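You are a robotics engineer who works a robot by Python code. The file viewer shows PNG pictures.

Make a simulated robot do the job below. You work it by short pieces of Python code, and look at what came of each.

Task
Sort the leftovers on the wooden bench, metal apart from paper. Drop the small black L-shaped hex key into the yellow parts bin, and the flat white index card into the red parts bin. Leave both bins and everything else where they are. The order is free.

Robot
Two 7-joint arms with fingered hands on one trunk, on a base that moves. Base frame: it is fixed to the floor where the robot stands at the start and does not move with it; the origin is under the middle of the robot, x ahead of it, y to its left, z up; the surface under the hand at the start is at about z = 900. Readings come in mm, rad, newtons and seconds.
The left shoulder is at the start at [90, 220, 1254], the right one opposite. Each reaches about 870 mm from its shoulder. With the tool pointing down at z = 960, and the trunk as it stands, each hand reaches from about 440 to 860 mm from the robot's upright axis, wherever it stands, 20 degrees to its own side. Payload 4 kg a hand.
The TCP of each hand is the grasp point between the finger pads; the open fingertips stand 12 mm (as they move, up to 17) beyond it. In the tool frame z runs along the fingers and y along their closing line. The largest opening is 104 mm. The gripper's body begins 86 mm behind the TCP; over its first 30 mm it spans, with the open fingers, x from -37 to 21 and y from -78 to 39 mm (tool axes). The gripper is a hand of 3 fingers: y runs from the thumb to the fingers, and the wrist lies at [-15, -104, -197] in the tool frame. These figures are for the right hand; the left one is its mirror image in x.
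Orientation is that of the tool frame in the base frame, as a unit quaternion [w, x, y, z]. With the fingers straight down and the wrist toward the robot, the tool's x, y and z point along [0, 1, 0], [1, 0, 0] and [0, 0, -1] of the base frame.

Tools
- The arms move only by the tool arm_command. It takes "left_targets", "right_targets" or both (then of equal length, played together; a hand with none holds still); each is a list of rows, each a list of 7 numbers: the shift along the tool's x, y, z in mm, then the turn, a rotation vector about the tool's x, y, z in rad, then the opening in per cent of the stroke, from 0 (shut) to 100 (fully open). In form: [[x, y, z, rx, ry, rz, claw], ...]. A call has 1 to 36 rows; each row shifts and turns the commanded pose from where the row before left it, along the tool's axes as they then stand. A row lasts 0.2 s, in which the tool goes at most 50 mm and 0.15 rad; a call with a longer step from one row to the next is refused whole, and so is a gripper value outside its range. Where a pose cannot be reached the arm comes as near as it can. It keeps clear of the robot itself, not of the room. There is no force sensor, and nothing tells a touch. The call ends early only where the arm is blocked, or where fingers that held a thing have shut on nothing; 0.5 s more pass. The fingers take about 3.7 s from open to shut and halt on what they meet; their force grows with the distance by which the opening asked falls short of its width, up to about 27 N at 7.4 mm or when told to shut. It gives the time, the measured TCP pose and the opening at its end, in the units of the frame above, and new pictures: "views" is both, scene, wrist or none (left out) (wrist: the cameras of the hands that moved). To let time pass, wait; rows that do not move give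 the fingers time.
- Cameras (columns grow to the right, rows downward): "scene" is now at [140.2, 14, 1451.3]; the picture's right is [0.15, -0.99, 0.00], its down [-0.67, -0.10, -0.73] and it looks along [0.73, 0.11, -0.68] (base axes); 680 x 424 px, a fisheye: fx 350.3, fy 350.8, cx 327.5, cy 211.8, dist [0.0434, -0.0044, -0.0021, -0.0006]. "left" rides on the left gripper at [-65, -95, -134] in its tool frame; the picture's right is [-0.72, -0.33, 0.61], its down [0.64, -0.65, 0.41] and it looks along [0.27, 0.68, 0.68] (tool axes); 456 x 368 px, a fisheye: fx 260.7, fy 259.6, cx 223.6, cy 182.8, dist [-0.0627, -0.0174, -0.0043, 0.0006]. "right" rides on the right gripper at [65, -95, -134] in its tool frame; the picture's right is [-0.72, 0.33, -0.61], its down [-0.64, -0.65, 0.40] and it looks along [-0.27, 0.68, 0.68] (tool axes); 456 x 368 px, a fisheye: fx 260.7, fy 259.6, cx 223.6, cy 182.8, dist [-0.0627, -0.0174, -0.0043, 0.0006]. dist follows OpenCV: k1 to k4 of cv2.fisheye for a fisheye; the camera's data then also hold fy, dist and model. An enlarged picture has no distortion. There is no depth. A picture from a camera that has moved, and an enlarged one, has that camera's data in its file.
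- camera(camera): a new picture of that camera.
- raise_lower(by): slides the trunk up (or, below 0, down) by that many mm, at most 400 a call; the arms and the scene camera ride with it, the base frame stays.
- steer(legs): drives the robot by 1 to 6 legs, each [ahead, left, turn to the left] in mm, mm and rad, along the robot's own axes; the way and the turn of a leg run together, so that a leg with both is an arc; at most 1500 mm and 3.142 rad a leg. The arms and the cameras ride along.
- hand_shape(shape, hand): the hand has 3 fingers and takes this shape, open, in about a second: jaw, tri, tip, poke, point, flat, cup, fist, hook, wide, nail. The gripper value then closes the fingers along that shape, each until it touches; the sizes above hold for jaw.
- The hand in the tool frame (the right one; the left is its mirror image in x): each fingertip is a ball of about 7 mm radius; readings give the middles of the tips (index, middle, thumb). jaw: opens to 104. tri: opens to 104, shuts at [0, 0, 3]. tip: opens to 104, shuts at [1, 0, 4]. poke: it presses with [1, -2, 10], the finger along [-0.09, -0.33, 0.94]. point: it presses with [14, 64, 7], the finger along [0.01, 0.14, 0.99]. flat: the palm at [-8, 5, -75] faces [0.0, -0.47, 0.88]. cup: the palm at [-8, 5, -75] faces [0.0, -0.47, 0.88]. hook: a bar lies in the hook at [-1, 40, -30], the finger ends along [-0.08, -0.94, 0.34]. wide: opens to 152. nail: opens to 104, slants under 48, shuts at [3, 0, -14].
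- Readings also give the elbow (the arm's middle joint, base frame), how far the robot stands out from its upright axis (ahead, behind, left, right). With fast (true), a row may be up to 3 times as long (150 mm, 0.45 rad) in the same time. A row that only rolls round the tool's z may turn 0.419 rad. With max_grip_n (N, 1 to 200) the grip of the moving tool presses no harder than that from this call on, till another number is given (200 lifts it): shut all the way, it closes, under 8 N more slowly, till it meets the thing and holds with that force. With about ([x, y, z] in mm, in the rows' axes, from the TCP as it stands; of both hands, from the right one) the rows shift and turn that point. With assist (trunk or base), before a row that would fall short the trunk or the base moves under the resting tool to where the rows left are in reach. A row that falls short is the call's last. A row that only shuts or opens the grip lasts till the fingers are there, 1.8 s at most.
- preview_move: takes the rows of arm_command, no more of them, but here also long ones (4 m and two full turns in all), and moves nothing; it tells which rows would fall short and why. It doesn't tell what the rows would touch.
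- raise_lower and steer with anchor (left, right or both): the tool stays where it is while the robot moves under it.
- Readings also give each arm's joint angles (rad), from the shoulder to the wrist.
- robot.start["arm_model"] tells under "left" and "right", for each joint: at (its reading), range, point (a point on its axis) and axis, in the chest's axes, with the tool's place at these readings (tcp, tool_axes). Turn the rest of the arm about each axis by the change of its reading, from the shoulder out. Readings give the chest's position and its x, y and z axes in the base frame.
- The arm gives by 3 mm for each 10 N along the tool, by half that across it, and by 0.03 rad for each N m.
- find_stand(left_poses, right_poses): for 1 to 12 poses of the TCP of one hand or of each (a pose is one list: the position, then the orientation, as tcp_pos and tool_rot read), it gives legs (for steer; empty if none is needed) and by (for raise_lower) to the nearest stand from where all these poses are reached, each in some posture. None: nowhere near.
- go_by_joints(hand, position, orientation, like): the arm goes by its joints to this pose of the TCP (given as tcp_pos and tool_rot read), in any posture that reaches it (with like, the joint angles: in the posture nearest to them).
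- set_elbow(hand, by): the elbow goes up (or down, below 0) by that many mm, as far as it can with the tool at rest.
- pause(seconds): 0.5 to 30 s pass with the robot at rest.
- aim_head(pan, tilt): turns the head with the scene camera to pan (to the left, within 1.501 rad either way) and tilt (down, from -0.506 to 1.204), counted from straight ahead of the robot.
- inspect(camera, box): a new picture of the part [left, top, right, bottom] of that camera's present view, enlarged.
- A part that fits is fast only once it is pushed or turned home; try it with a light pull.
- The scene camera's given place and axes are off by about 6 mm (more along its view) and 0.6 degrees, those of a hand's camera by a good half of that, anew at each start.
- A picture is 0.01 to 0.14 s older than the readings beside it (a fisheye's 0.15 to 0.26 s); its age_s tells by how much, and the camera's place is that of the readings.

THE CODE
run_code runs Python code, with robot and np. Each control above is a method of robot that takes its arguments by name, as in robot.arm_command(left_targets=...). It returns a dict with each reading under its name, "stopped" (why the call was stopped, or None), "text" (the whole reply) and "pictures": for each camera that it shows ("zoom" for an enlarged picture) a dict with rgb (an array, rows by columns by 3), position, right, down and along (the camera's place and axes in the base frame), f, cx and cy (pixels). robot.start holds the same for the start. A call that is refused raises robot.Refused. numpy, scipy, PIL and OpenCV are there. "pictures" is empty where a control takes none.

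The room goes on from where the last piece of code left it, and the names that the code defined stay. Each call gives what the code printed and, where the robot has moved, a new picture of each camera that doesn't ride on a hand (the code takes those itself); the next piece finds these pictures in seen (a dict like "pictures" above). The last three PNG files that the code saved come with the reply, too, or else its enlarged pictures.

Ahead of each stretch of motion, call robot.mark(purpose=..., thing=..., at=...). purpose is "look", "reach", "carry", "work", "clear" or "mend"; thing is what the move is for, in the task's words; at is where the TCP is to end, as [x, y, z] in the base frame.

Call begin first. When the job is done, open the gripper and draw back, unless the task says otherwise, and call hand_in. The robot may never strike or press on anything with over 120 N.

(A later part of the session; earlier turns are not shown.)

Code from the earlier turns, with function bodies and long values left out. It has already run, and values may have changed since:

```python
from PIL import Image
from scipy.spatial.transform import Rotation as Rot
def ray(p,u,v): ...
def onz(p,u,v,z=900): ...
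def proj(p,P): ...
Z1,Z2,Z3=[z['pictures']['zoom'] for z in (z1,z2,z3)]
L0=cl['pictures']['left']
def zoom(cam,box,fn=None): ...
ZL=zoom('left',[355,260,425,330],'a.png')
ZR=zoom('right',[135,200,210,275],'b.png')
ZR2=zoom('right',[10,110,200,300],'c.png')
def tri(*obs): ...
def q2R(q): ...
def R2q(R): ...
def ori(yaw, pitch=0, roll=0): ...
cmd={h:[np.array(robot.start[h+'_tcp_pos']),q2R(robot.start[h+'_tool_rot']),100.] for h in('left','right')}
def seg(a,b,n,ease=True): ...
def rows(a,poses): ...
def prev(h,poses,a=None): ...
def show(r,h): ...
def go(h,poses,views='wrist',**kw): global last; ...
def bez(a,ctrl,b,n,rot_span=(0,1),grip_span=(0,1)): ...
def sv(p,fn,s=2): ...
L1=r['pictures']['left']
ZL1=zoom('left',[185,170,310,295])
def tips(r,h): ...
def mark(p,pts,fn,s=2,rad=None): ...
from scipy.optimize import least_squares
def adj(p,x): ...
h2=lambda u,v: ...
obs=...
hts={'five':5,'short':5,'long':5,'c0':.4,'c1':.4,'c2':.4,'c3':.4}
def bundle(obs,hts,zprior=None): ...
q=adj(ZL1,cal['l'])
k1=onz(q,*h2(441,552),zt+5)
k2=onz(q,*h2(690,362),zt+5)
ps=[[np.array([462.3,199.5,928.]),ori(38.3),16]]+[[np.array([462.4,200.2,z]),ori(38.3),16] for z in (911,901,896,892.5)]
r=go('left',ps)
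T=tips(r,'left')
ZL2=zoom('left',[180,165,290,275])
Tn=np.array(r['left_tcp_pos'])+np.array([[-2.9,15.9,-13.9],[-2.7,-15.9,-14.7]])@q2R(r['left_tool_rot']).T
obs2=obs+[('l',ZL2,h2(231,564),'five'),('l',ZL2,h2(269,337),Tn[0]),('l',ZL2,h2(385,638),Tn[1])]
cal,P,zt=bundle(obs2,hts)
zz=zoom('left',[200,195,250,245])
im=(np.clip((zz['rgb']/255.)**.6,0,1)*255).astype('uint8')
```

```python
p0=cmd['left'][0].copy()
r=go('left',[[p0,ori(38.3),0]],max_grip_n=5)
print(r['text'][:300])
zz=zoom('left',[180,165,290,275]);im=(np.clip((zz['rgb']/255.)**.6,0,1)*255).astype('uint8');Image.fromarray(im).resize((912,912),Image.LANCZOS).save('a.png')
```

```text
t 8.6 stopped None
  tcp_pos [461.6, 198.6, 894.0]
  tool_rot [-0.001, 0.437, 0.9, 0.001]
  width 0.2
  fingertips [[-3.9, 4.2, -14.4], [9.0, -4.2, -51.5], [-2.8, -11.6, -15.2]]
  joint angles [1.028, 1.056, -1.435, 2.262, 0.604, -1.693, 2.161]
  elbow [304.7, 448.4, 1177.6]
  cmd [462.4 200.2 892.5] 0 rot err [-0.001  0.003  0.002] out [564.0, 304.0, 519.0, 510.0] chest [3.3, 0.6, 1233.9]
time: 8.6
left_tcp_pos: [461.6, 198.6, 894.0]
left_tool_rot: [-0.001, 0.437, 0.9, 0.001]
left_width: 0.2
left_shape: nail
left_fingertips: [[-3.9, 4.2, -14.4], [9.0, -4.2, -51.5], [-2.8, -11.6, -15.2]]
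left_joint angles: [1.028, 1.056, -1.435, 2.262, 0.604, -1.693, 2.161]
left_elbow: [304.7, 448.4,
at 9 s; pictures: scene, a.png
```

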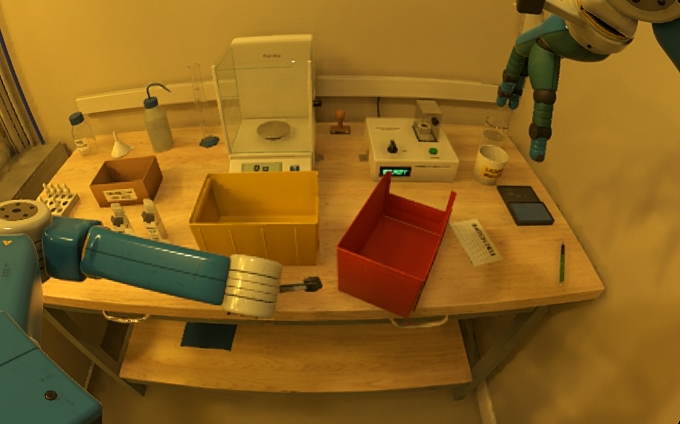

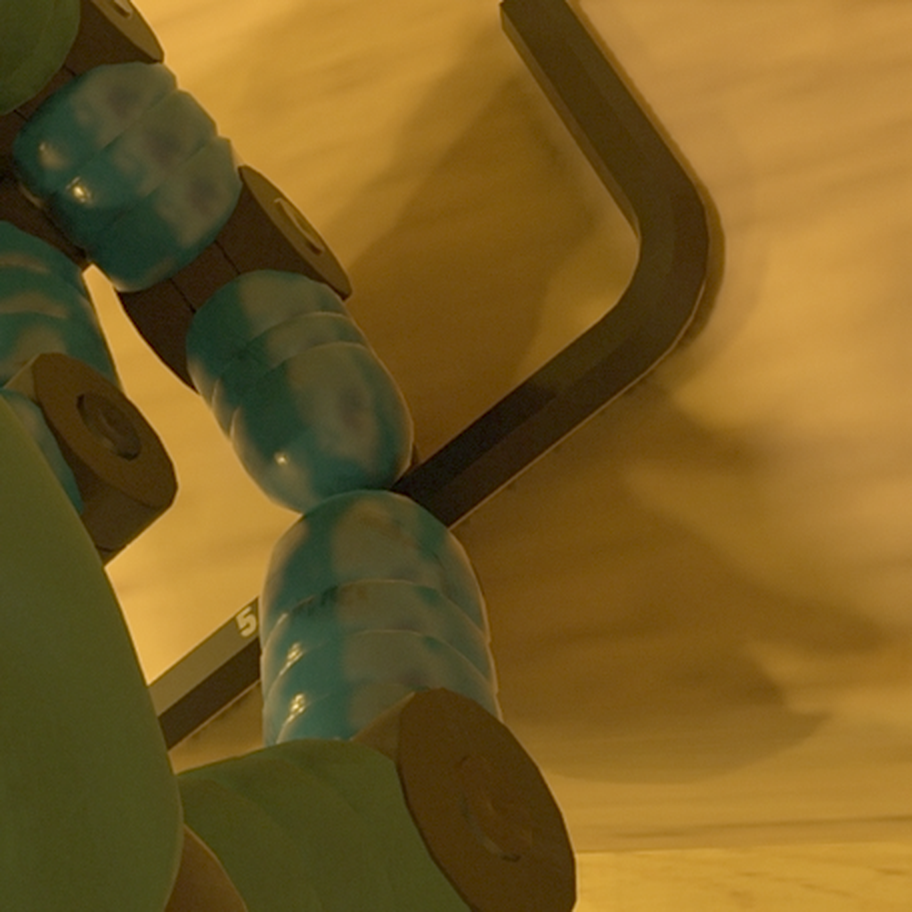

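```python
def gam(p,fn,g=.6,s=912):
    Image.fromarray((np.clip((p['rgb']/255.)**g,0,1)*255).astype('uint8')).resize((s,int(s*p['rgb'].shape[0]/p['rgb'].shape[1])),Image.LANCZOS).save(fn)
robot.mark(purpose='carry',thing='hex key',at=[615,220,945])
r=go('left',[[p0+[0,0,z],ori(38.3),0] for z in (8,16)])
gam(zoom('left',[180,165,290,275]),'a.png');sv(r['pictures']['left'],'b.png')
```

```text
t 9.5 stopped None
  tcp_pos [461.6, 200.5, 910.2]
  tool_rot [0.0, 0.437, 0.9, 0.001]
  width 0.2
  fingertips [[-4.6, 4.3, -13.6], [9.6, -2.8, -56.7], [-2.7, -10.3, -15.8]]
  joint angles [1.056, 1.08, -1.419, 2.288, 0.642, -1.705, 2.155]
  elbow [304.4, 450.1, 1194.1]
  cmd [462.4 200.2 908.5] 0 rot err [-0.002  0.001  0.002] out [564.0, 304.0, 522.0, 511.0] chest [3.2, 0.6, 1234.2]
at 9 s; pictures: scene, a.png, b.png
```

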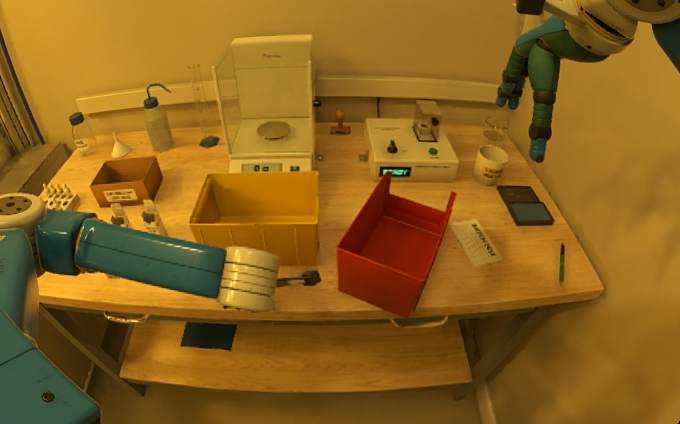

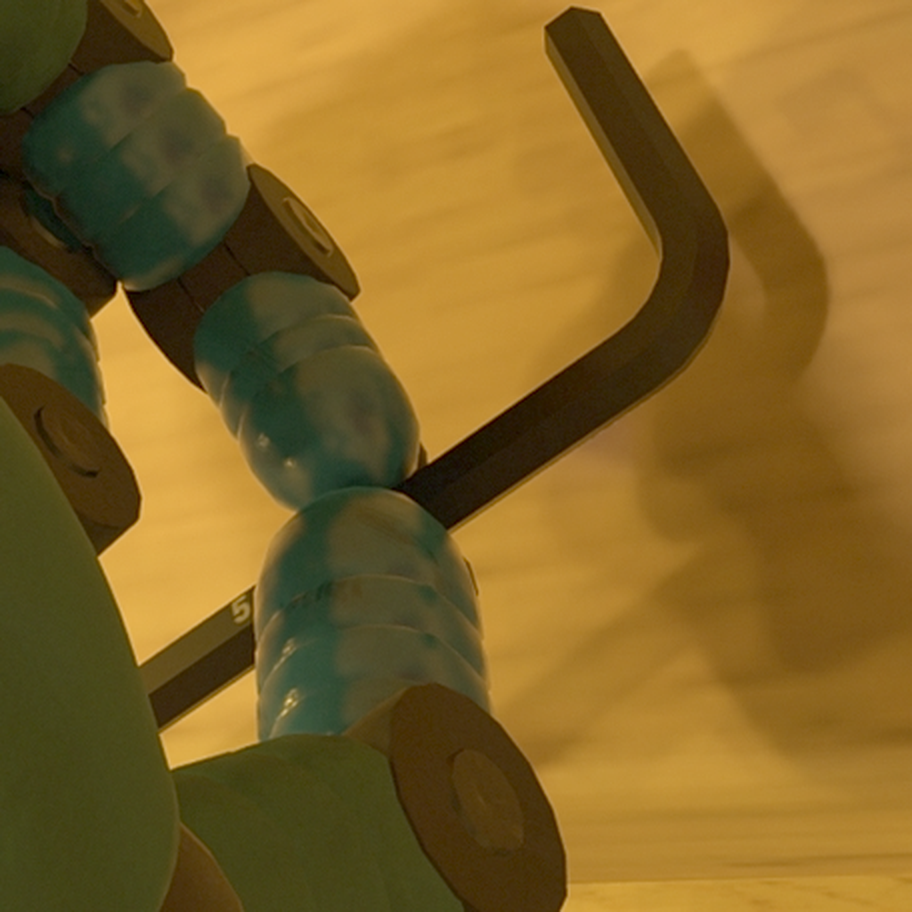

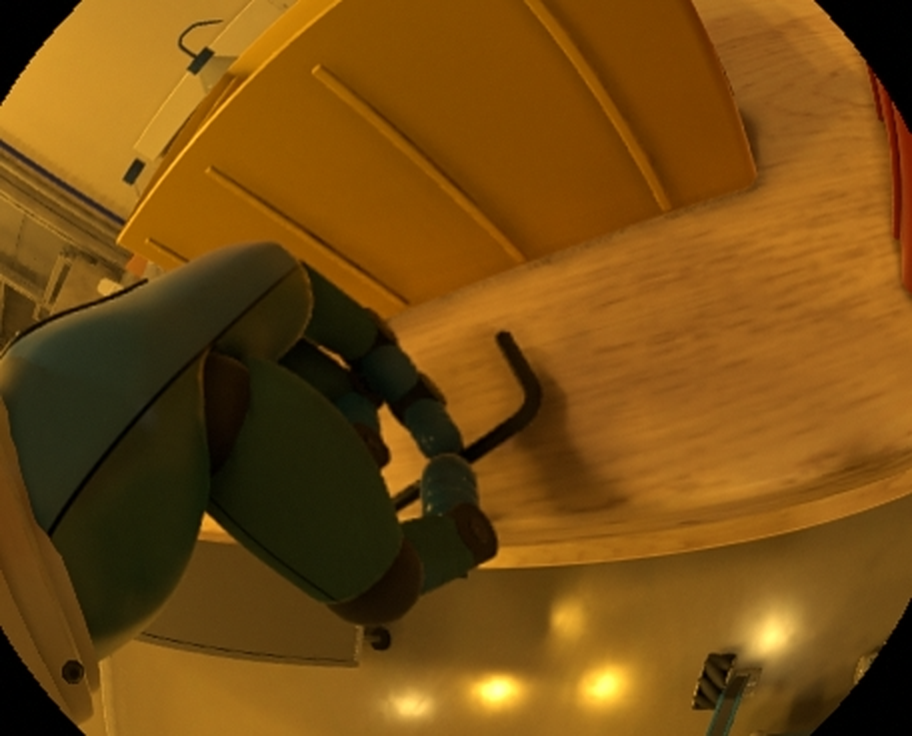

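```python
aS=lambda p:adj(p,cal['s']);aL=lambda p:adj(p,cal['l']);aR=lambda p:adj(p,cal['r'])
for a,b in [((60,303),(636/2,612/2)),((100,201),(545/2,498/2)),((328,199),(714/2,321/2)),((328,302),(820/2,406/2))]:
    print(tri((aS(Z3),a),(aL(L0),b)),onz(aS(Z3),*a,1027),onz(aL(L0),*b,1027))
print('red')
for a,b in [((367,348),(159,159)),((545,422),(248,289)),((471,198),(364,99)),((607,238),(418,179))]:
    print(tri((aS(Z3),a),(aR(ZR2),b)),onz(aR(ZR2),*b,1027))
print('ybin foot',[onz(aL(L1),u/2,v/2,902) for u,v in [(765,241),(560,304),(452,341)]])
```

```text
(array([ 523.173,  318.116, 1024.717]), [1.5, 1.5]) [ 520.555  317.881 1027.   ] [ 523.556  316.181 1027.   ]
(array([ 667.296,  342.218, 1024.666]), [2.2, 2.2]) [ 663.304  342.317 1027.   ] [ 667.286  339.556 1027.   ]
(array([ 694.027,  113.115, 1031.827]), [1.3, 1.3]) [ 699.029  115.182 1027.   ] [ 697.692  110.926 1027.   ]
(array([ 562.766,   90.331, 1020.54 ]), [2.5, 2.5]) [ 554.364   91.028 1027.   ] [ 562.643   89.76  1027.   ]
red
(array([ 509.061,   52.304, 1025.924]), [0.7, 0.7]) [ 509.097   52.632 1027.   ]
(array([ 458.359,  -83.718, 1024.613]), [1.9, 1.9]) [ 458.688  -81.974 1027.   ]
(array([ 721.896,  -26.914, 1027.041]), [0.9, 0.9]) [ 722.614  -26.098 1027.   ]
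(array([ 673.44 , -154.027, 1029.069]), [0.7, 0.7]) [ 675.241 -153.789 1027.   ]
ybin foot [array([563.856,  93.435, 902.   ]), array([549.258, 192.498, 902.   ]), array([538.862, 253.566, 902.   ])]
at 9 s; pictures: none, as the robot has not moved
```

```python
from scipy.interpolate import PchipInterpolator
def path(a,way,n,ease=.6):
    # way: list of [pos,R,grip]; smooth, shape-preserving, near-constant speed
    W=[a]+way;Pp=np.array([w[0] for w in W],float)
    d=[max(np.linalg.norm(Pp[i+1]-Pp[i]),250*Rot.from_matrix(W[i][1].T@W[i+1][1]).magnitude()) for i in range(len(W)-1)]
    s=np.r_[0,np.cumsum(d)];s/=s[-1]
    rv=np.array([Rot.from_matrix(a[1].T@w[1]).as_rotvec() for w in W])
    fp=PchipInterpolator(s,Pp);fr=PchipInterpolator(s,rv);out=[]
    for i in range(1,n+1):
        t=i/n;u=(1-ease)*t+ease*(3*t*t-2*t**3)
        out.append([fp(u),a[1]@Rot.from_rotvec(fr(u)).as_matrix(),float(np.interp(u,s,[w[2] for w in W]))])
    R_=np.array(rows(a,out));print('max step',np.linalg.norm(R_[:,:3],axis=1).max().round(1),np.linalg.norm(R_[:,3:6],axis=1).max().round(3))
    return out
o=ori(38.3)
ps=path(cmd['left'],[[[464,200,990],o,0],[[485,202,1050],o,0],[[545,208,1068],o,0],[[605,214,1052],o,0],[[616,215,1015],o,0],[[616,215,975],o,0]],18,ease=.8)
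r=go('left',ps);sv(r['pictures']['left'],'b.png')
```

```text
max step 30.1 0.0
t 13.4 stopped None
  tcp_pos [615.4, 214.9, 975.9]
  tool_rot [-0.001, 0.437, 0.9, 0.001]
  width 0.2
  fingertips [[-4.6, 4.4, -13.4], [9.6, -2.8, -56.7], [-2.7, -10.3, -15.8]]
  joint angles [1.237, 1.007, -1.302, 1.815, 0.843, -1.539, 1.787]
  elbow [340.1, 419.7, 1225.7]
  cmd [616. 215. 975.] 0.0 rot err [-0.001  0.003  0.002] out [661.0, 304.0, 491.0, 510.0] chest [3.7, -0.0, 1234.0]
at 13 s; pictures: scene, b.png
```

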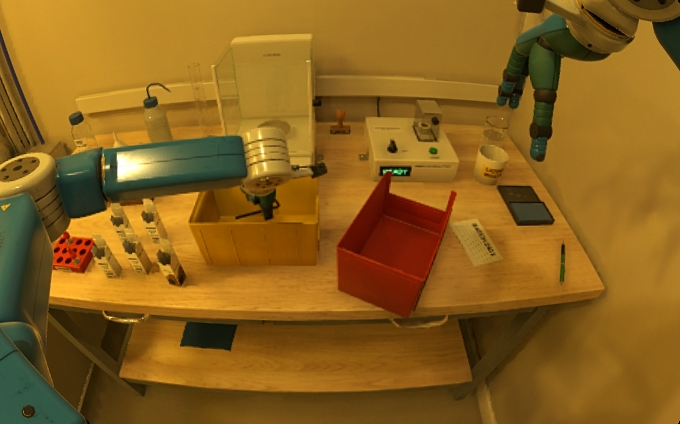

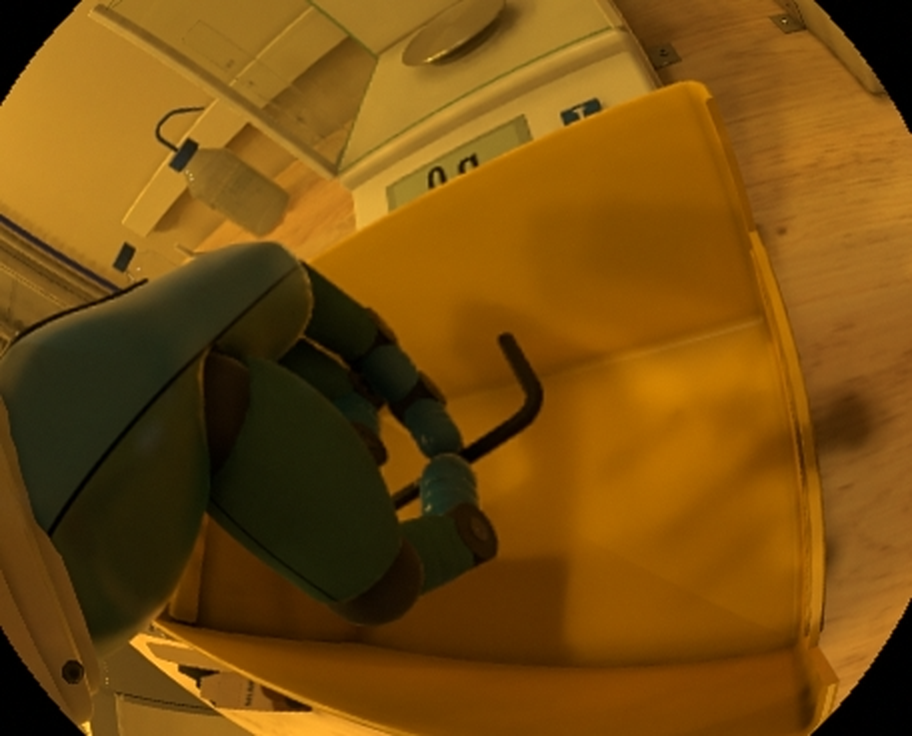

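```python
robot.mark(purpose='clear',thing='hex key',at=[560,250,1150])
r=go('left',[[cmd['left'][0],o,24]]);sv(r['pictures']['left'],'b.png')
```

```text
t 14.7 stopped None
  tcp_pos [615.3, 214.9, 976.2]
  tool_rot [-0.001, 0.437, 0.9, 0.001]
  width 25.4
  fingertips [[-2.1, 20.9, -13.0], [8.6, -4.4, -47.8], [-2.8, -21.4, -15.0]]
  joint angles [1.237, 1.007, -1.302, 1.815, 0.843, -1.539, 1.787]
  elbow [337.2, 419.4, 1224.1]
  cmd [616. 215. 975.] 24 rot err [-0.001  0.003  0.002] out [670.0, 304.0, 491.0, 510.0] chest [3.6, -0.1, 1234.0]
at 15 s; pictures: scene, b.png
```

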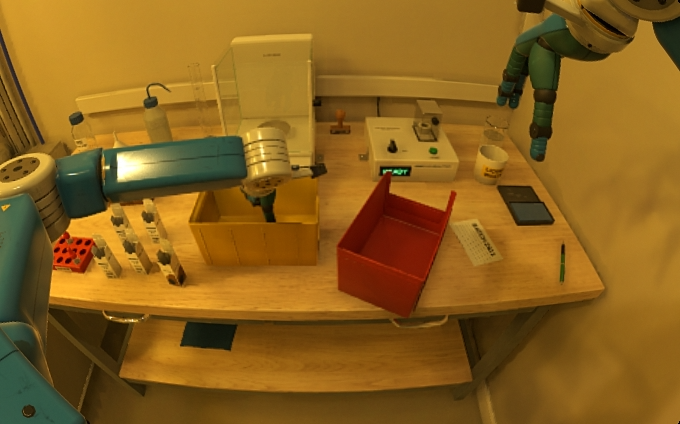

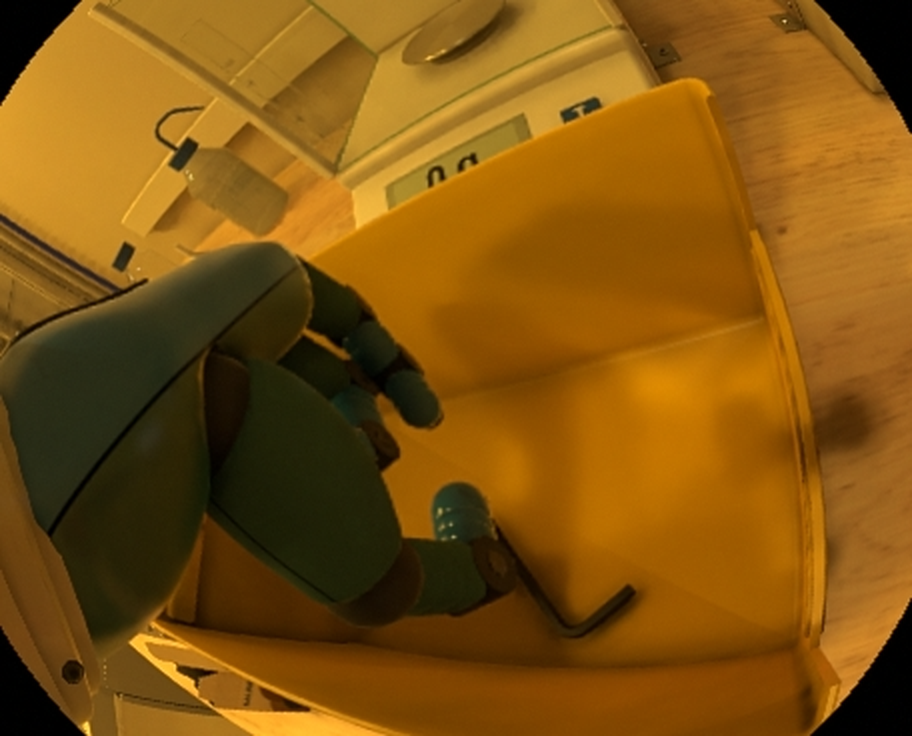

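```python
ps=path(cmd['left'],[[[616,215,1050],o,24],[[595,232,1120],ori(33),60],[[540,270,1170],ori(20),100]],12)
r=go('left',ps,max_grip_n=200);sv(r['pictures']['left'],'b.png')
ZW=zoom('right',[110,270,270,367]);gam(ZW,'a.png')
ZW2=zoom('scene',[420,270,679,423]);gam(ZW2,'c.png')
```

```text
max step 26.4 0.056
t 17.6 stopped None
  tcp_pos [538.3, 269.5, 1172.3]
  tool_rot [0.0, 0.572, 0.82, 0.002]
  width 100.2
  fingertips [[-0.7, 53.2, 4.0], [8.6, -4.4, -47.8], [0.0, -60.2, 2.2]]
  joint angles [1.375, 1.478, -1.002, 2.128, 1.257, -1.532, 1.319]
  elbow [233.6, 495.0, 1326.8]
  cmd [ 540.  270. 1170.] 100.0 rot err [-0.003  0.002 -0.004] out [601.0, 304.0, 567.0, 510.0] chest [2.2, 0.5, 1232.9]
at 18 s; pictures: scene, b.png, a.png, c.png
```

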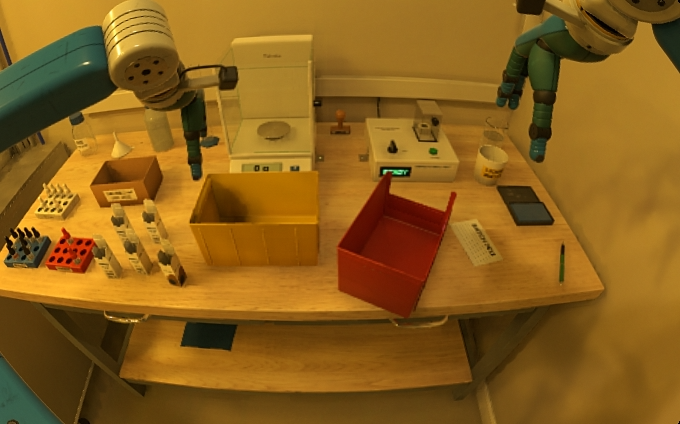

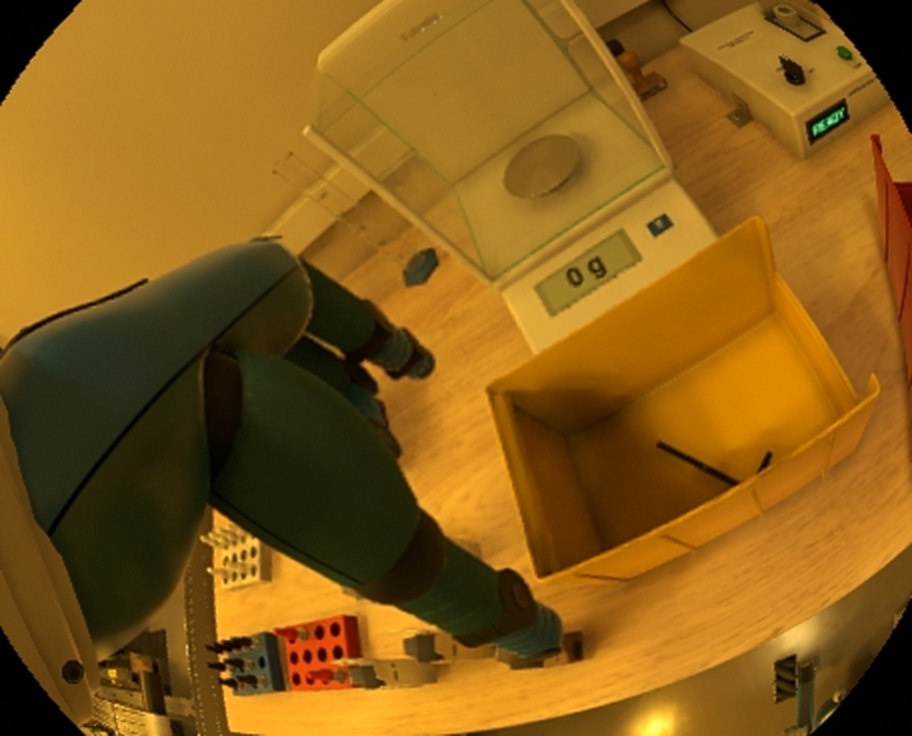

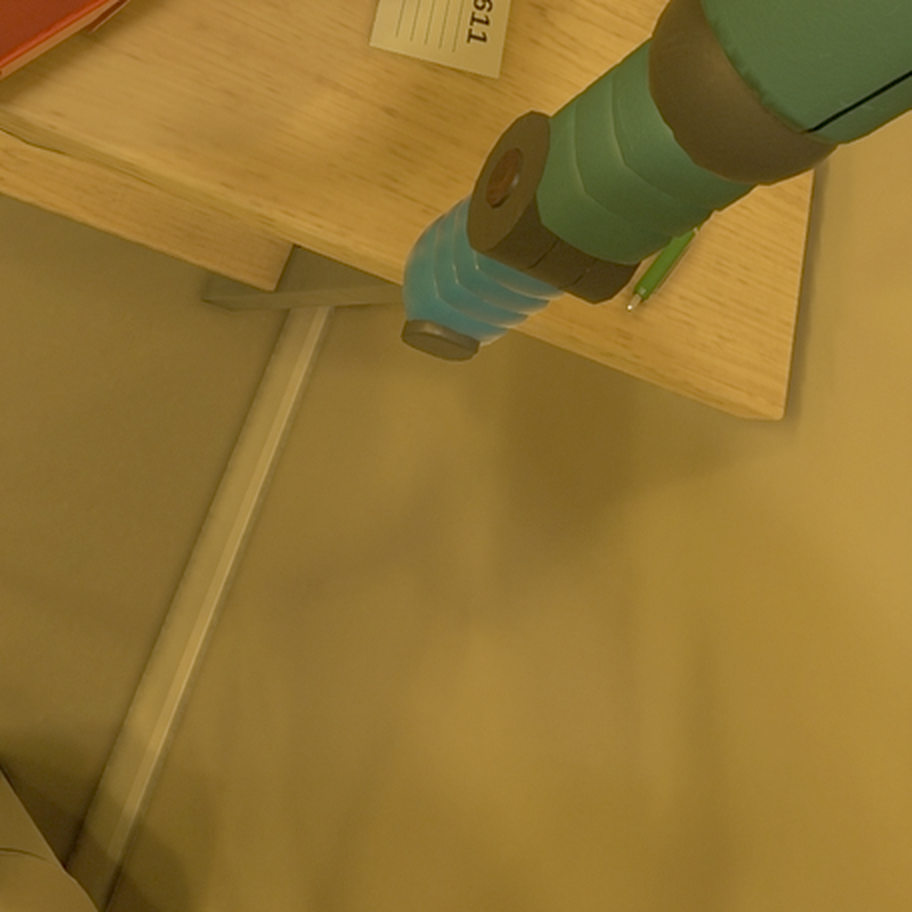

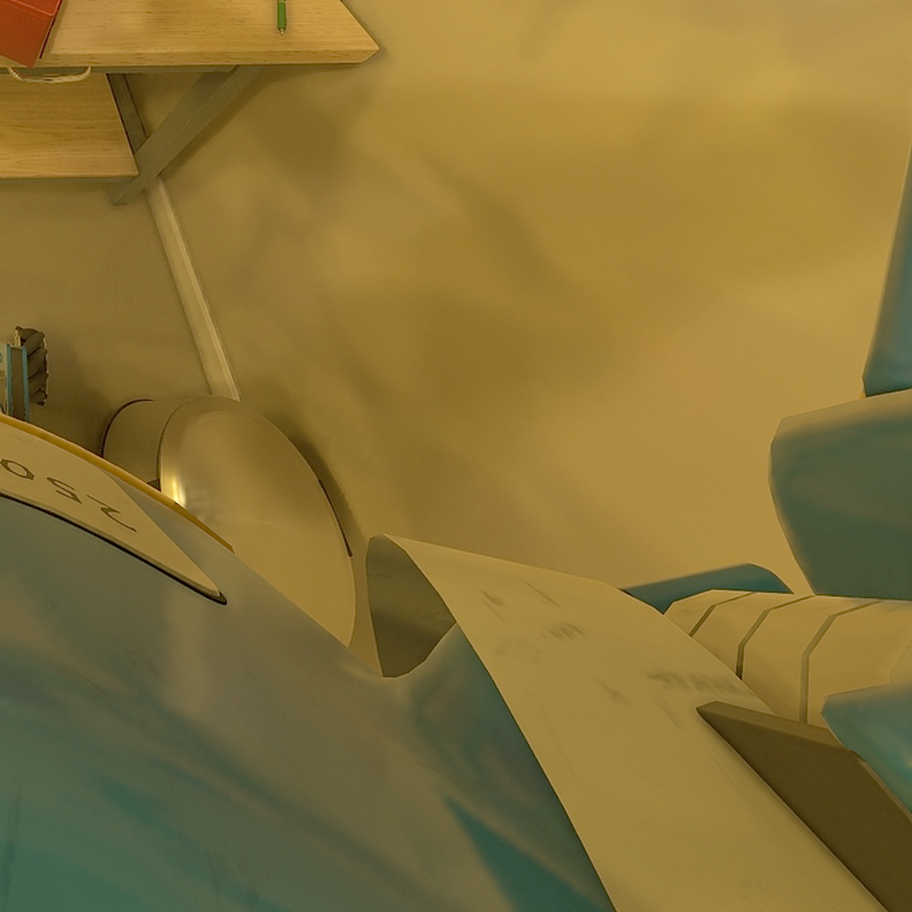

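```python
q=aR(ZW)
print('baseboard foot',[onz(q,*h2(*a),0) for a in [(288,311),(65,866)]],'top/wall',[onz(q,*h2(*a),90) for a in [(335,309),(106,908)]])
print('bench corner',onz(q,*h2(783,419),902),'edge',[onz(q,*h2(*a),902) for a in [(0,107),(400,277),(600,353)]])
s_=680/912;q2=aS(ZW2)
print([onz(q2,a[0]*s_,a[1]*s_,0) for a in [(147,190),(212,394),(105,440),(140,401)]])
for z in (300,450,650): print(z,[onz(q2,a[0]*s_,a[1]*s_,z) for a in [(160,460),(215,397),(354,590)]])
AM=robot.start['arm_model']['right'];chest=np.array(last['chest position']);CA=np.array(last['chest axes']).T
def fk(qj):
    Rm=np.eye(3);t=np.zeros(3);pts=[]
    for a,p,ax,qq in zip(AM['at'],AM['point'],AM['axis'],qj):
        p=np.array(p);pts.append(Rm@p+t);Rj=Rot.from_rotvec(np.array(ax)/np.linalg.norm(ax)*(qq-a)).as_matrix()
        t=Rm@(p-Rj@p)+t;Rm=Rm@Rj
    return chest+CA@(Rm@np.array(AM['tcp'])+t),CA@Rm@np.array(AM['tool_axes']).T,np.array(pts)@CA.T+chest
print(fk(last['right_joint angles']),last['right_tcp_pos'])
lo,hi=np.array(AM['range']).T
def track(q0,poses):
    q0=np.array(q0,float);out=[]
    for P_,R_,_ in poses:
        for it in range(8):
            p,Rm,pts=fk(q0);e=np.r_[P_-p,300*Rot.from_matrix(R_@Rm.T).as_rotvec()]
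            J=np.zeros((6,7))
            for j in range(7):
                dq=q0.copy();dq[j]+=1e-4;p2,R2,_=fk(dq);J[:,j]=np.r_[p2-p,300*Rot.from_matrix(R2@Rm.T).as_rotvec()]/1e-4
            q0=np.clip(q0+J.T@np.linalg.solve(J@J.T+25*np.eye(6),e),lo+.03,hi-.03)
        p,Rm,pts=fk(q0);out.append((q0.copy(),pts[3],pts[5],np.linalg.norm(P_-p)))
    return out
a=[np.array([688,-225,960.]),ori(12),30];b=[np.array([688,-225,911.]),ori(12),30];c=[np.array([560,-250,911.]),ori(12),30]
d=[np.array([500,-260,945.]),ori(12,40),30];e=[np.array([450,-270,902.]),ori(12,90),30];f=[np.array([495,-262,902.]),ori(12,90),30]
ps=seg(cmd['right'],a,8)+[b]+seg(b,c,3)+seg(c,d,4)+seg(d,e,5)+[f]
for P_,t in zip(ps,track(last['right_joint angles'],ps)): print(P_[0].round(),t[0].round(2),t[1].round(),t[2].round(),round(t[3],1))
```

```text
baseboard foot [array([ 639.167, -548.573,    0.   ]), array([ 178.995, -622.186,    0.   ])] top/wall [array([ 648.928, -567.802,   90.   ]), array([ 179.299, -639.765,   90.   ])]
bench corner [ 560.082 -539.589  902.   ] edge [array([ 491.356, -102.059,  902.   ]), array([ 517.027, -291.879,  902.   ]), array([ 536.843, -410.456,  902.   ])]
[array([ 666.306, -548.297,    0.   ]), array([ 268.421, -604.792,    0.   ]), array([ 165.554, -364.557,    0.   ]), array([ 234.554, -447.477,    0.   ])]
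300 [array([ 151.445, -370.607,  300.   ]), array([ 239.085, -480.384,  300.   ]), array([  66.009, -615.301,  300.   ])]
450 [array([ 150.2  , -320.278,  450.   ]), array([ 226.351, -415.665,  450.   ]), array([  75.964, -532.894,  450.   ])]
650 [array([ 148.54 , -253.174,  650.   ]), array([ 209.372, -329.372,  650.   ]), array([  89.237, -423.019,  650.   ])]
(array([ 484.25, -147.57, 1284.53]), array([[ 0.001,  1.   ,  0.001],
       [ 1.   , -0.001,  0.   ],
       [ 0.   ,  0.001, -1.   ]]), array([[  68.987, -155.006, 1233.837],
       [  89.634, -219.342, 1252.011],
       [ 152.617, -289.798, 1268.705],
       [ 315.057, -436.216, 1325.737],
       [ 352.474, -355.684, 1384.869],
       [ 379.568, -162.657, 1481.669],
       [ 412.728, -162.69 , 1437.763]])) [486.5, -146.6, 1284.3]
[ 504. -154. 1257.] [ 1.42  1.16 -0.67  2.09 -1.77  1.78 -2.01] [ 313. -443. 1309.] [ 400. -170. 1454.] 0.0
[ 528. -163. 1218.] [ 1.32  1.17 -0.7   2.08 -1.85  1.68 -2.08] [ 308. -453. 1286.] [ 424. -182. 1415.] 0.0
[ 556. -174. 1172.] [ 1.21  1.17 -0.74  2.04 -1.94  1.56 -2.15] [ 303. -459. 1262.] [ 453. -196. 1369.] 0.0
[ 587. -186. 1122.] [ 1.12  1.15 -0.78  1.97 -2.03  1.42 -2.24] [ 301. -462. 1237.] [ 485. -212. 1319.] 0.0
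[ 618. -198. 1072.] [ 1.05  1.11 -0.83  1.86 -2.09  1.29 -2.34] [ 302. -459. 1213.] [ 517. -227. 1269.] 0.0
[ 647. -209. 1026.] [ 1.    1.06 -0.87  1.73 -2.13  1.17 -2.44] [ 306. -452. 1192.] [ 547. -241. 1223.] 0.0
[ 671. -218.  987.] [ 0.98  1.   -0.9   1.6  -2.14  1.07 -2.53] [ 311. -441. 1174.] [ 571. -253. 1184.] 0.0
[ 688. -225.  960.] [ 0.96  0.96 -0.92  1.49 -2.13  1.   -2.61] [ 316. -432. 1163.] [ 589. -262. 1157.] 0.0
[ 688. -225.  911.] [ 0.91  0.91 -0.95  1.43 -2.19  0.92 -2.61] [ 314. -425. 1141.] [ 589. -262. 1108.] 0.0
[ 650. -232.  911.] [ 0.84  1.01 -0.93  1.61 -2.23  0.93 -2.52] [ 289. -451. 1143.] [ 551. -269. 1108.] 0.0
[ 598. -243.  911.] [ 0.74  1.13 -0.91  1.82 -2.28  0.94 -2.42] [ 253. -482. 1151.] [ 499. -279. 1108.] 0.0
[ 560. -250.  911.] [ 0.66  1.22 -0.89  1.96 -2.32  0.93 -2.34] [ 226. -500. 1161.] [ 461. -287. 1108.] 0.0
[ 548. -252.  918.] [ 0.54  1.29 -0.84  2.08 -2.53  0.83 -2.2 ] [ 196. -514. 1161.] [ 423. -294. 1098.] 0.0
[ 530. -255.  928.] [ 0.26  1.3  -0.66  2.2  -2.83  0.73 -2.03] [ 146. -524. 1142.] [ 371. -304. 1078.] 8.3
[ 512. -258.  938.] [-0.17  0.93 -0.23  2.25 -2.83  0.63 -2.41] [  51. -478. 1037.] [ 326. -312. 1052.] 21.8
[ 500. -260.  945.] [-0.31  0.65 -0.07  2.26 -2.83  0.47 -2.8 ] [  -2. -415.  984.] [ 301. -318. 1029.] 4.1
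[ 492. -262.  938.] [-0.39  0.56 -0.06  2.21 -2.83  0.24 -2.93] [ -29. -389.  975.] [ 284. -321.  994.] 0.2
[ 481. -264.  929.] [-0.45  0.51 -0.1   2.09 -2.83 -0.12 -2.97] [ -50. -373.  973.] [ 266. -325.  942.] 1.0
[ 469. -266.  918.] [-0.45  0.48 -0.14  1.92 -2.83 -0.5  -2.97] [ -52. -361.  967.] [ 256. -327.  883.] 2.2
[ 458. -268.  909.] [-0.41  0.44 -0.19  1.73 -2.83 -0.84 -2.97] [ -38. -352.  958.] [ 256. -327.  831.] 4.8
[ 450. -270.  902.] [-0.36  0.42 -0.21  1.59 -2.83 -1.06 -2.97] [ -22. -346.  950.] [ 260. -326.  797.] 6.3
[ 495. -262.  902.] [-0.24  0.39 -0.22  1.51 -2.83 -1.02 -2.97] [  17. -341.  938.] [ 305. -318.  797.] 5.9
at 18 s; pictures: none, as the robot has not moved
```

```python
def ik(P_,R_,q0,w=0.0):
    mid=(lo+hi)/2;half=(hi-lo)/2
    def f(qj):
        p,Rm,pts=fk(qj);return np.r_[P_-p,300*Rot.from_matrix(R_@Rm.T).as_rotvec(),2*((qj-mid)/half)**8]
    s=least_squares(f,np.clip(q0,lo+.01,hi-.01),bounds=(lo,hi));p,Rm,pts=fk(s.x);return s.x.round(2),pts[3].round(),np.linalg.norm(s.fun[:6]).round(1),np.minimum(s.x-lo,hi-s.x).min().round(2)
for yaw in(-10,0,10,20,30,45):
  for pit in (75,90):
    print(yaw,pit,ik(np.array([495,-270,902.]),ori(yaw,pit),[-0.24,0.39,-0.22,1.51,-2.7,-1.02,-2.9]))
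print('thumb on top')
for yaw in(10,20,30,45):
  for x in (450,495):
    print(yaw,x,ik(np.array([x,-270,902.]),ori(yaw,90,180),[0,0.8,-0.3,2.2,-2.5,.5,0]))
for yaw in (5,12,20,30):
    d=[np.array([500,-260,945.]),ori(yaw,40),30];e=[np.array([450,-270,902.]),ori(yaw,90),30];f=[np.array([495,-262,902.]),ori(yaw,90),30]
    ps=seg(cmd['right'],a,10)+[b]+seg(b,c,5)+seg(c,d,6)+seg(d,e,8)+[f]
    prev('right',ps)
```

```text
-10 75 (array([-0.4 ,  0.27, -0.03,  1.78, -2.86, -0.55, -3.  ]), array([ -34., -304.,  939.]), np.float64(82.9), np.float64(0.0))
-10 90 (array([-0.27,  0.23, -0.06,  1.49, -2.86, -1.  , -3.  ]), array([   8., -296.,  926.]), np.float64(86.5), np.float64(0.0))
0 75 (array([-0.38,  0.36, -0.09,  1.77, -2.86, -0.57, -3.  ]), array([ -28., -331.,  945.]), np.float64(46.6), np.float64(0.0))
0 90 (array([-0.26,  0.32, -0.13,  1.5 , -2.86, -1.  , -3.  ]), array([  11., -321.,  932.]), np.float64(50.2), np.float64(0.0))
10 75 (array([-0.35,  0.45, -0.16,  1.76, -2.86, -0.62, -3.  ]), array([ -19., -357.,  954.]), np.float64(10.9), np.float64(0.0))
10 90 (array([-0.24,  0.4 , -0.2 ,  1.5 , -2.86, -1.02, -3.  ]), array([  18., -344.,  940.]), np.float64(14.2), np.float64(0.0))
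20 75 (array([-0.29,  0.65, -0.28,  1.7 , -2.76, -0.72, -2.97]), array([   5., -410.,  979.]), np.float64(0.0), np.float64(0.03))
20 90 (array([-0.17,  0.57, -0.35,  1.45, -2.76, -1.1 , -2.98]), array([  40., -390.,  960.]), np.float64(0.0), np.float64(0.02))
30 75 (array([-0.18,  0.85, -0.44,  1.62, -2.67, -0.86, -2.89]), array([  43., -457., 1013.]), np.float64(0.0), np.float64(0.12))
30 90 (array([-0.06,  0.73, -0.52,  1.37, -2.67, -1.22, -2.9 ]), array([  75., -428.,  985.]), np.float64(0.0), np.float64(0.1))
45 75 (array([ 0.11,  1.07, -0.83,  1.45, -2.56, -1.13, -2.78]), array([ 118., -494., 1065.]), np.float64(0.0), np.float64(0.23))
45 90 (array([ 0.18,  0.9 , -0.88,  1.21, -2.54, -1.46, -2.77]), array([ 142., -458., 1024.]), np.float64(0.0), np.float64(0.23))
thumb on top
10 450 (array([-0.46, -0.05,  0.14,  2.33, -2.7 ,  1.05, -0.48]), array([ -49., -206.,  934.]), np.float64(0.0), np.float64(0.17))
10 495 (array([-0.32,  0.01,  0.12,  2.23, -2.75,  1.06, -0.38]), array([  -6., -231.,  921.]), np.float64(0.0), np.float64(0.12))
20 450 (array([-0.45,  0.2 ,  0.14,  2.29, -2.45,  1.03, -0.49]), array([ -53., -287.,  942.]), np.float64(0.0), np.float64(0.23))
20 495 (array([-0.32,  0.32,  0.08,  2.19, -2.49,  0.99, -0.36]), array([ -10., -324.,  938.]), np.float64(0.0), np.float64(0.33))
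30 450 (array([-0.45,  0.57,  0.06,  2.22, -2.19,  0.86, -0.47]), array([ -47., -392.,  983.]), np.float64(0.0), np.float64(0.29))
30 495 (array([-0.3 ,  0.67, -0.03,  2.12, -2.21,  0.81, -0.36]), array([   3., -422.,  988.]), np.float64(0.0), np.float64(0.39))
45 450 (array([-0.25,  1.36, -0.41,  2.1 , -1.5 ,  0.27, -0.71]), array([  49., -536., 1154.]), np.float64(0.0), np.float64(0.42))
45 495 (array([-0.01,  1.36, -0.59,  1.99, -1.43,  0.28, -0.72]), array([  92., -535., 1152.]), np.float64(0.0), np.float64(0.52))
right hand would fall short: row 22, 24, 26, 27, 29, 31 (row 22: joint 5, 7 at its end (1 is at the shoulder); short by 4.0 mm and 0.052 rad; another posture of the arm reaches the last pose; with assist the robot looks for a place from which the rows are in reach)
right fingertips at the last pose, as now bent (base frame): [[498.0, -257.0, 961.0], [501.0, -273.0, 962.0], [498.0, -262.0, 844.0]]
right hand would fall short: row 28 (row 28: joint 5, 7 at its end (1 is at the shoulder); short by 6.0 mm and 0.07 rad; another posture of the arm reaches the last pose; with assist the robot looks for a place from which the rows are in reach)
right fingertips at the last pose, as now bent (base frame): [[497.0, -256.0, 961.0], [502.0, -272.0, 962.0], [498.0, -262.0, 844.0]]
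every row is in reach
right fingertips at the last pose, as now bent (base frame): [[497.0, -256.0, 961.0], [503.0, -272.0, 962.0], [498.0, -262.0, 844.0]]
every row is in reach
right fingertips at the last pose, as now bent (base frame): [[495.0, -256.0, 961.0], [505.0, -270.0, 962.0], [498.0, -261.0, 844.0]]
at 18 s; pictures: scene
```

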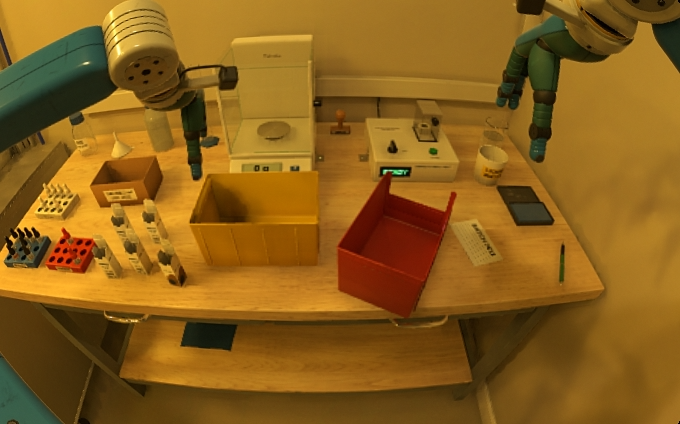

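```python
robot.mark(purpose='reach',thing='index card',at=[583,-258,895])
r=robot.hand_shape(shape='flat',hand='right');show(r,'right')
sv(robot.camera(camera='right')['pictures']['right'],'a.png')
```

```text
t 18.5 stopped None
  tcp_pos [486.9, -146.7, 1284.1]
  tool_rot [0.0, 0.707, 0.707, -0.001]
  width 0.0
  fingertips [[11.1, 92.9, -19.9], [-10.1, 103.2, -17.0], [48.9, 49.7, -44.4]]
  joint angles [1.492, 1.152, -0.648, 2.086, -1.714, 1.855, -1.963]
  elbow [317.2, -435.1, 1327.8]
  cmd [ 486.8 -147.  1283.9] 100.0 rot err [0. 0. 0.] out [602.0, 304.0, 567.0, 510.0] chest [2.7, 0.3, 1232.9]
at 18 s; pictures: scene, a.png
```

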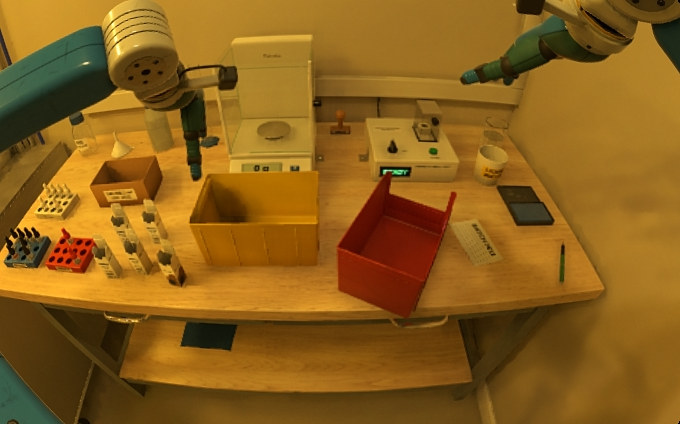

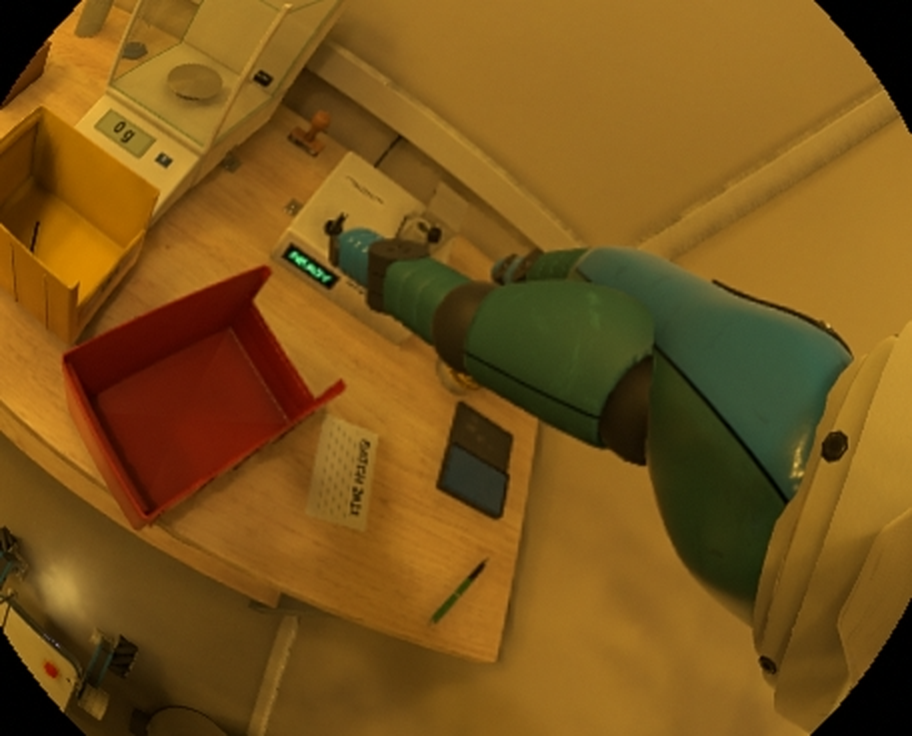

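```python
Rs=ori(15)@Rot.from_euler('y',-7.5,degrees=True).as_matrix()
ft=np.array(r['right_fingertips']);print(ft@Rs.T)
mid=ft[:2].mean(0)
Hh=[np.array([681,-230,935.])-Rs@mid,Rs,100]
ps=bez(cmd['right'],[Hh[0]*[1,1,0]+[-20,10,1200],Hh[0]*[1,1,0]+[0,0,1070]],Hh,13,rot_span=(0,.7))
u15=np.array([np.cos(np.radians(15)),np.sin(np.radians(15)),0])
b=[Hh[0]-[0,0,28],Rs,100];c=[b[0]-138*u15,Rs,100];d=[c[0]+[-5,0,45],ori(22,15),100];e=[np.array([452,-303,902.]),ori(25,90),35];f=[np.array([497,-282,902.]),ori(25,90),35]
print(Hh[0],c[0],np.linalg.norm(np.array(rows(cmd['right'],ps))[:,:3],axis=1).max())
pr=prev('right',ps+[b]+seg(b,c,4)+seg(c,d,3)+seg(d,e,12)+[f])
if 'every row' in pr['text']:
    r=go('right',ps);print(tips(r,'right'));R1=r['pictures']['right'];sv(R1,'a.png')
    Z5=zoom('scene',[420,180,540,300],'b.png')
```

```text
[[ 86.214  37.183  18.281]
 [101.701  19.181  18.173]
 [ 33.959  65.291  37.637]]
[ 587.043 -258.182  916.773] [ 453.745 -293.899  888.773] 38.16287001068596
every row is in reach
right fingertips at the last pose, as now bent (base frame): [[475.0, -281.0, 995.0], [487.0, -299.0, 1005.0], [437.0, -256.0, 952.0]]
t 22.1 stopped None
  tcp_pos [588.1, -260.0, 917.3]
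  tool_rot [0.052, 0.606, 0.793, -0.04]
  width 0.0
  fingertips [[11.1, 92.9, -19.9], [-10.7, 105.9, -20.3], [40.1, 56.9, -46.4]]
  joint angles [0.771, 1.199, -0.977, 1.904, -2.36, 0.972, -2.416]
  elbow [248.8, -493.7, 1172.1]
  cmd [ 587.043 -258.182  916.773] 100.0 rot err [-0.    -0.    -0.004] out [705.0, 304.0, 567.0, 561.0] chest [4.1, -0.1, 1234.6]
[[ 674.173 -222.469  935.537]
 [ 692.38  -239.858  938.782]
 [ 630.984 -200.833  958.028]]
at 22 s; pictures: scene, a.png, b.png
```

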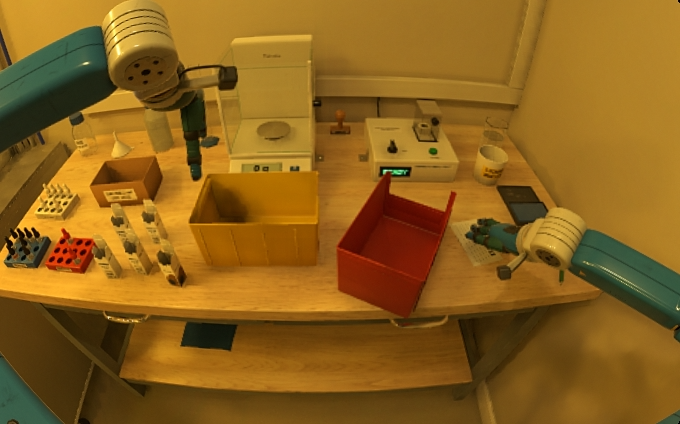

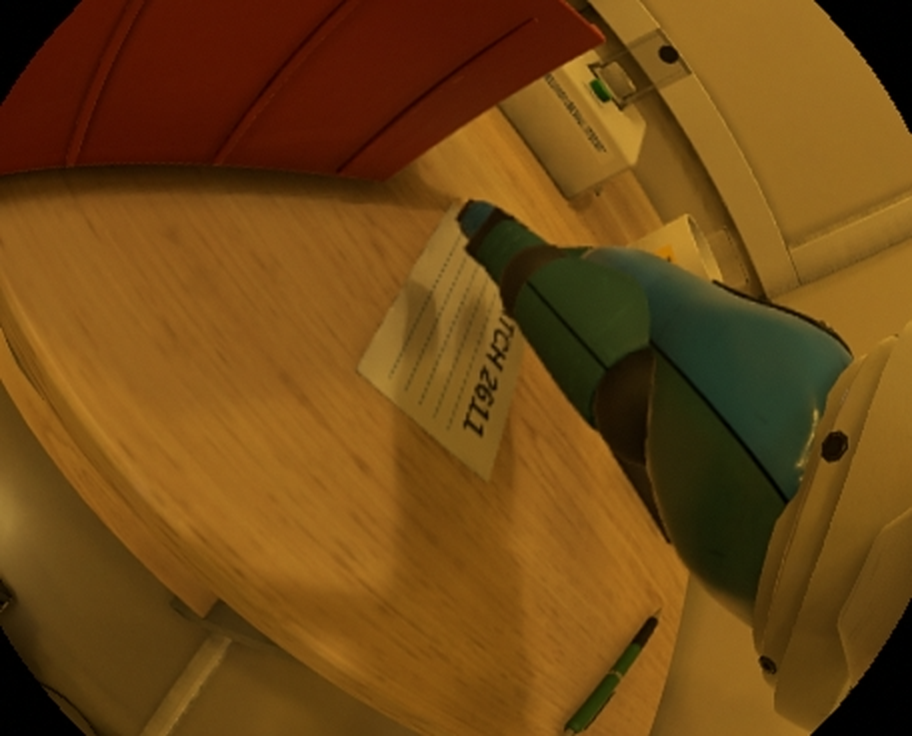

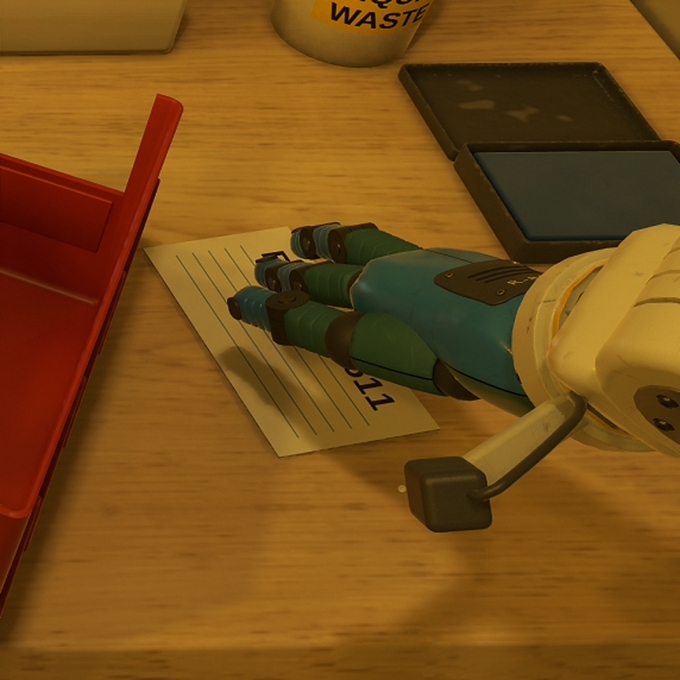

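```python
rH=r
ZR3=zoom('right',[165,160,265,260]);gam(ZR3,'a.png',.8)
ZR4=zoom('right',[40,200,200,360]);gam(ZR4,'b.png',.8)
```

```text
at 22 s; pictures: a.png, b.png
```

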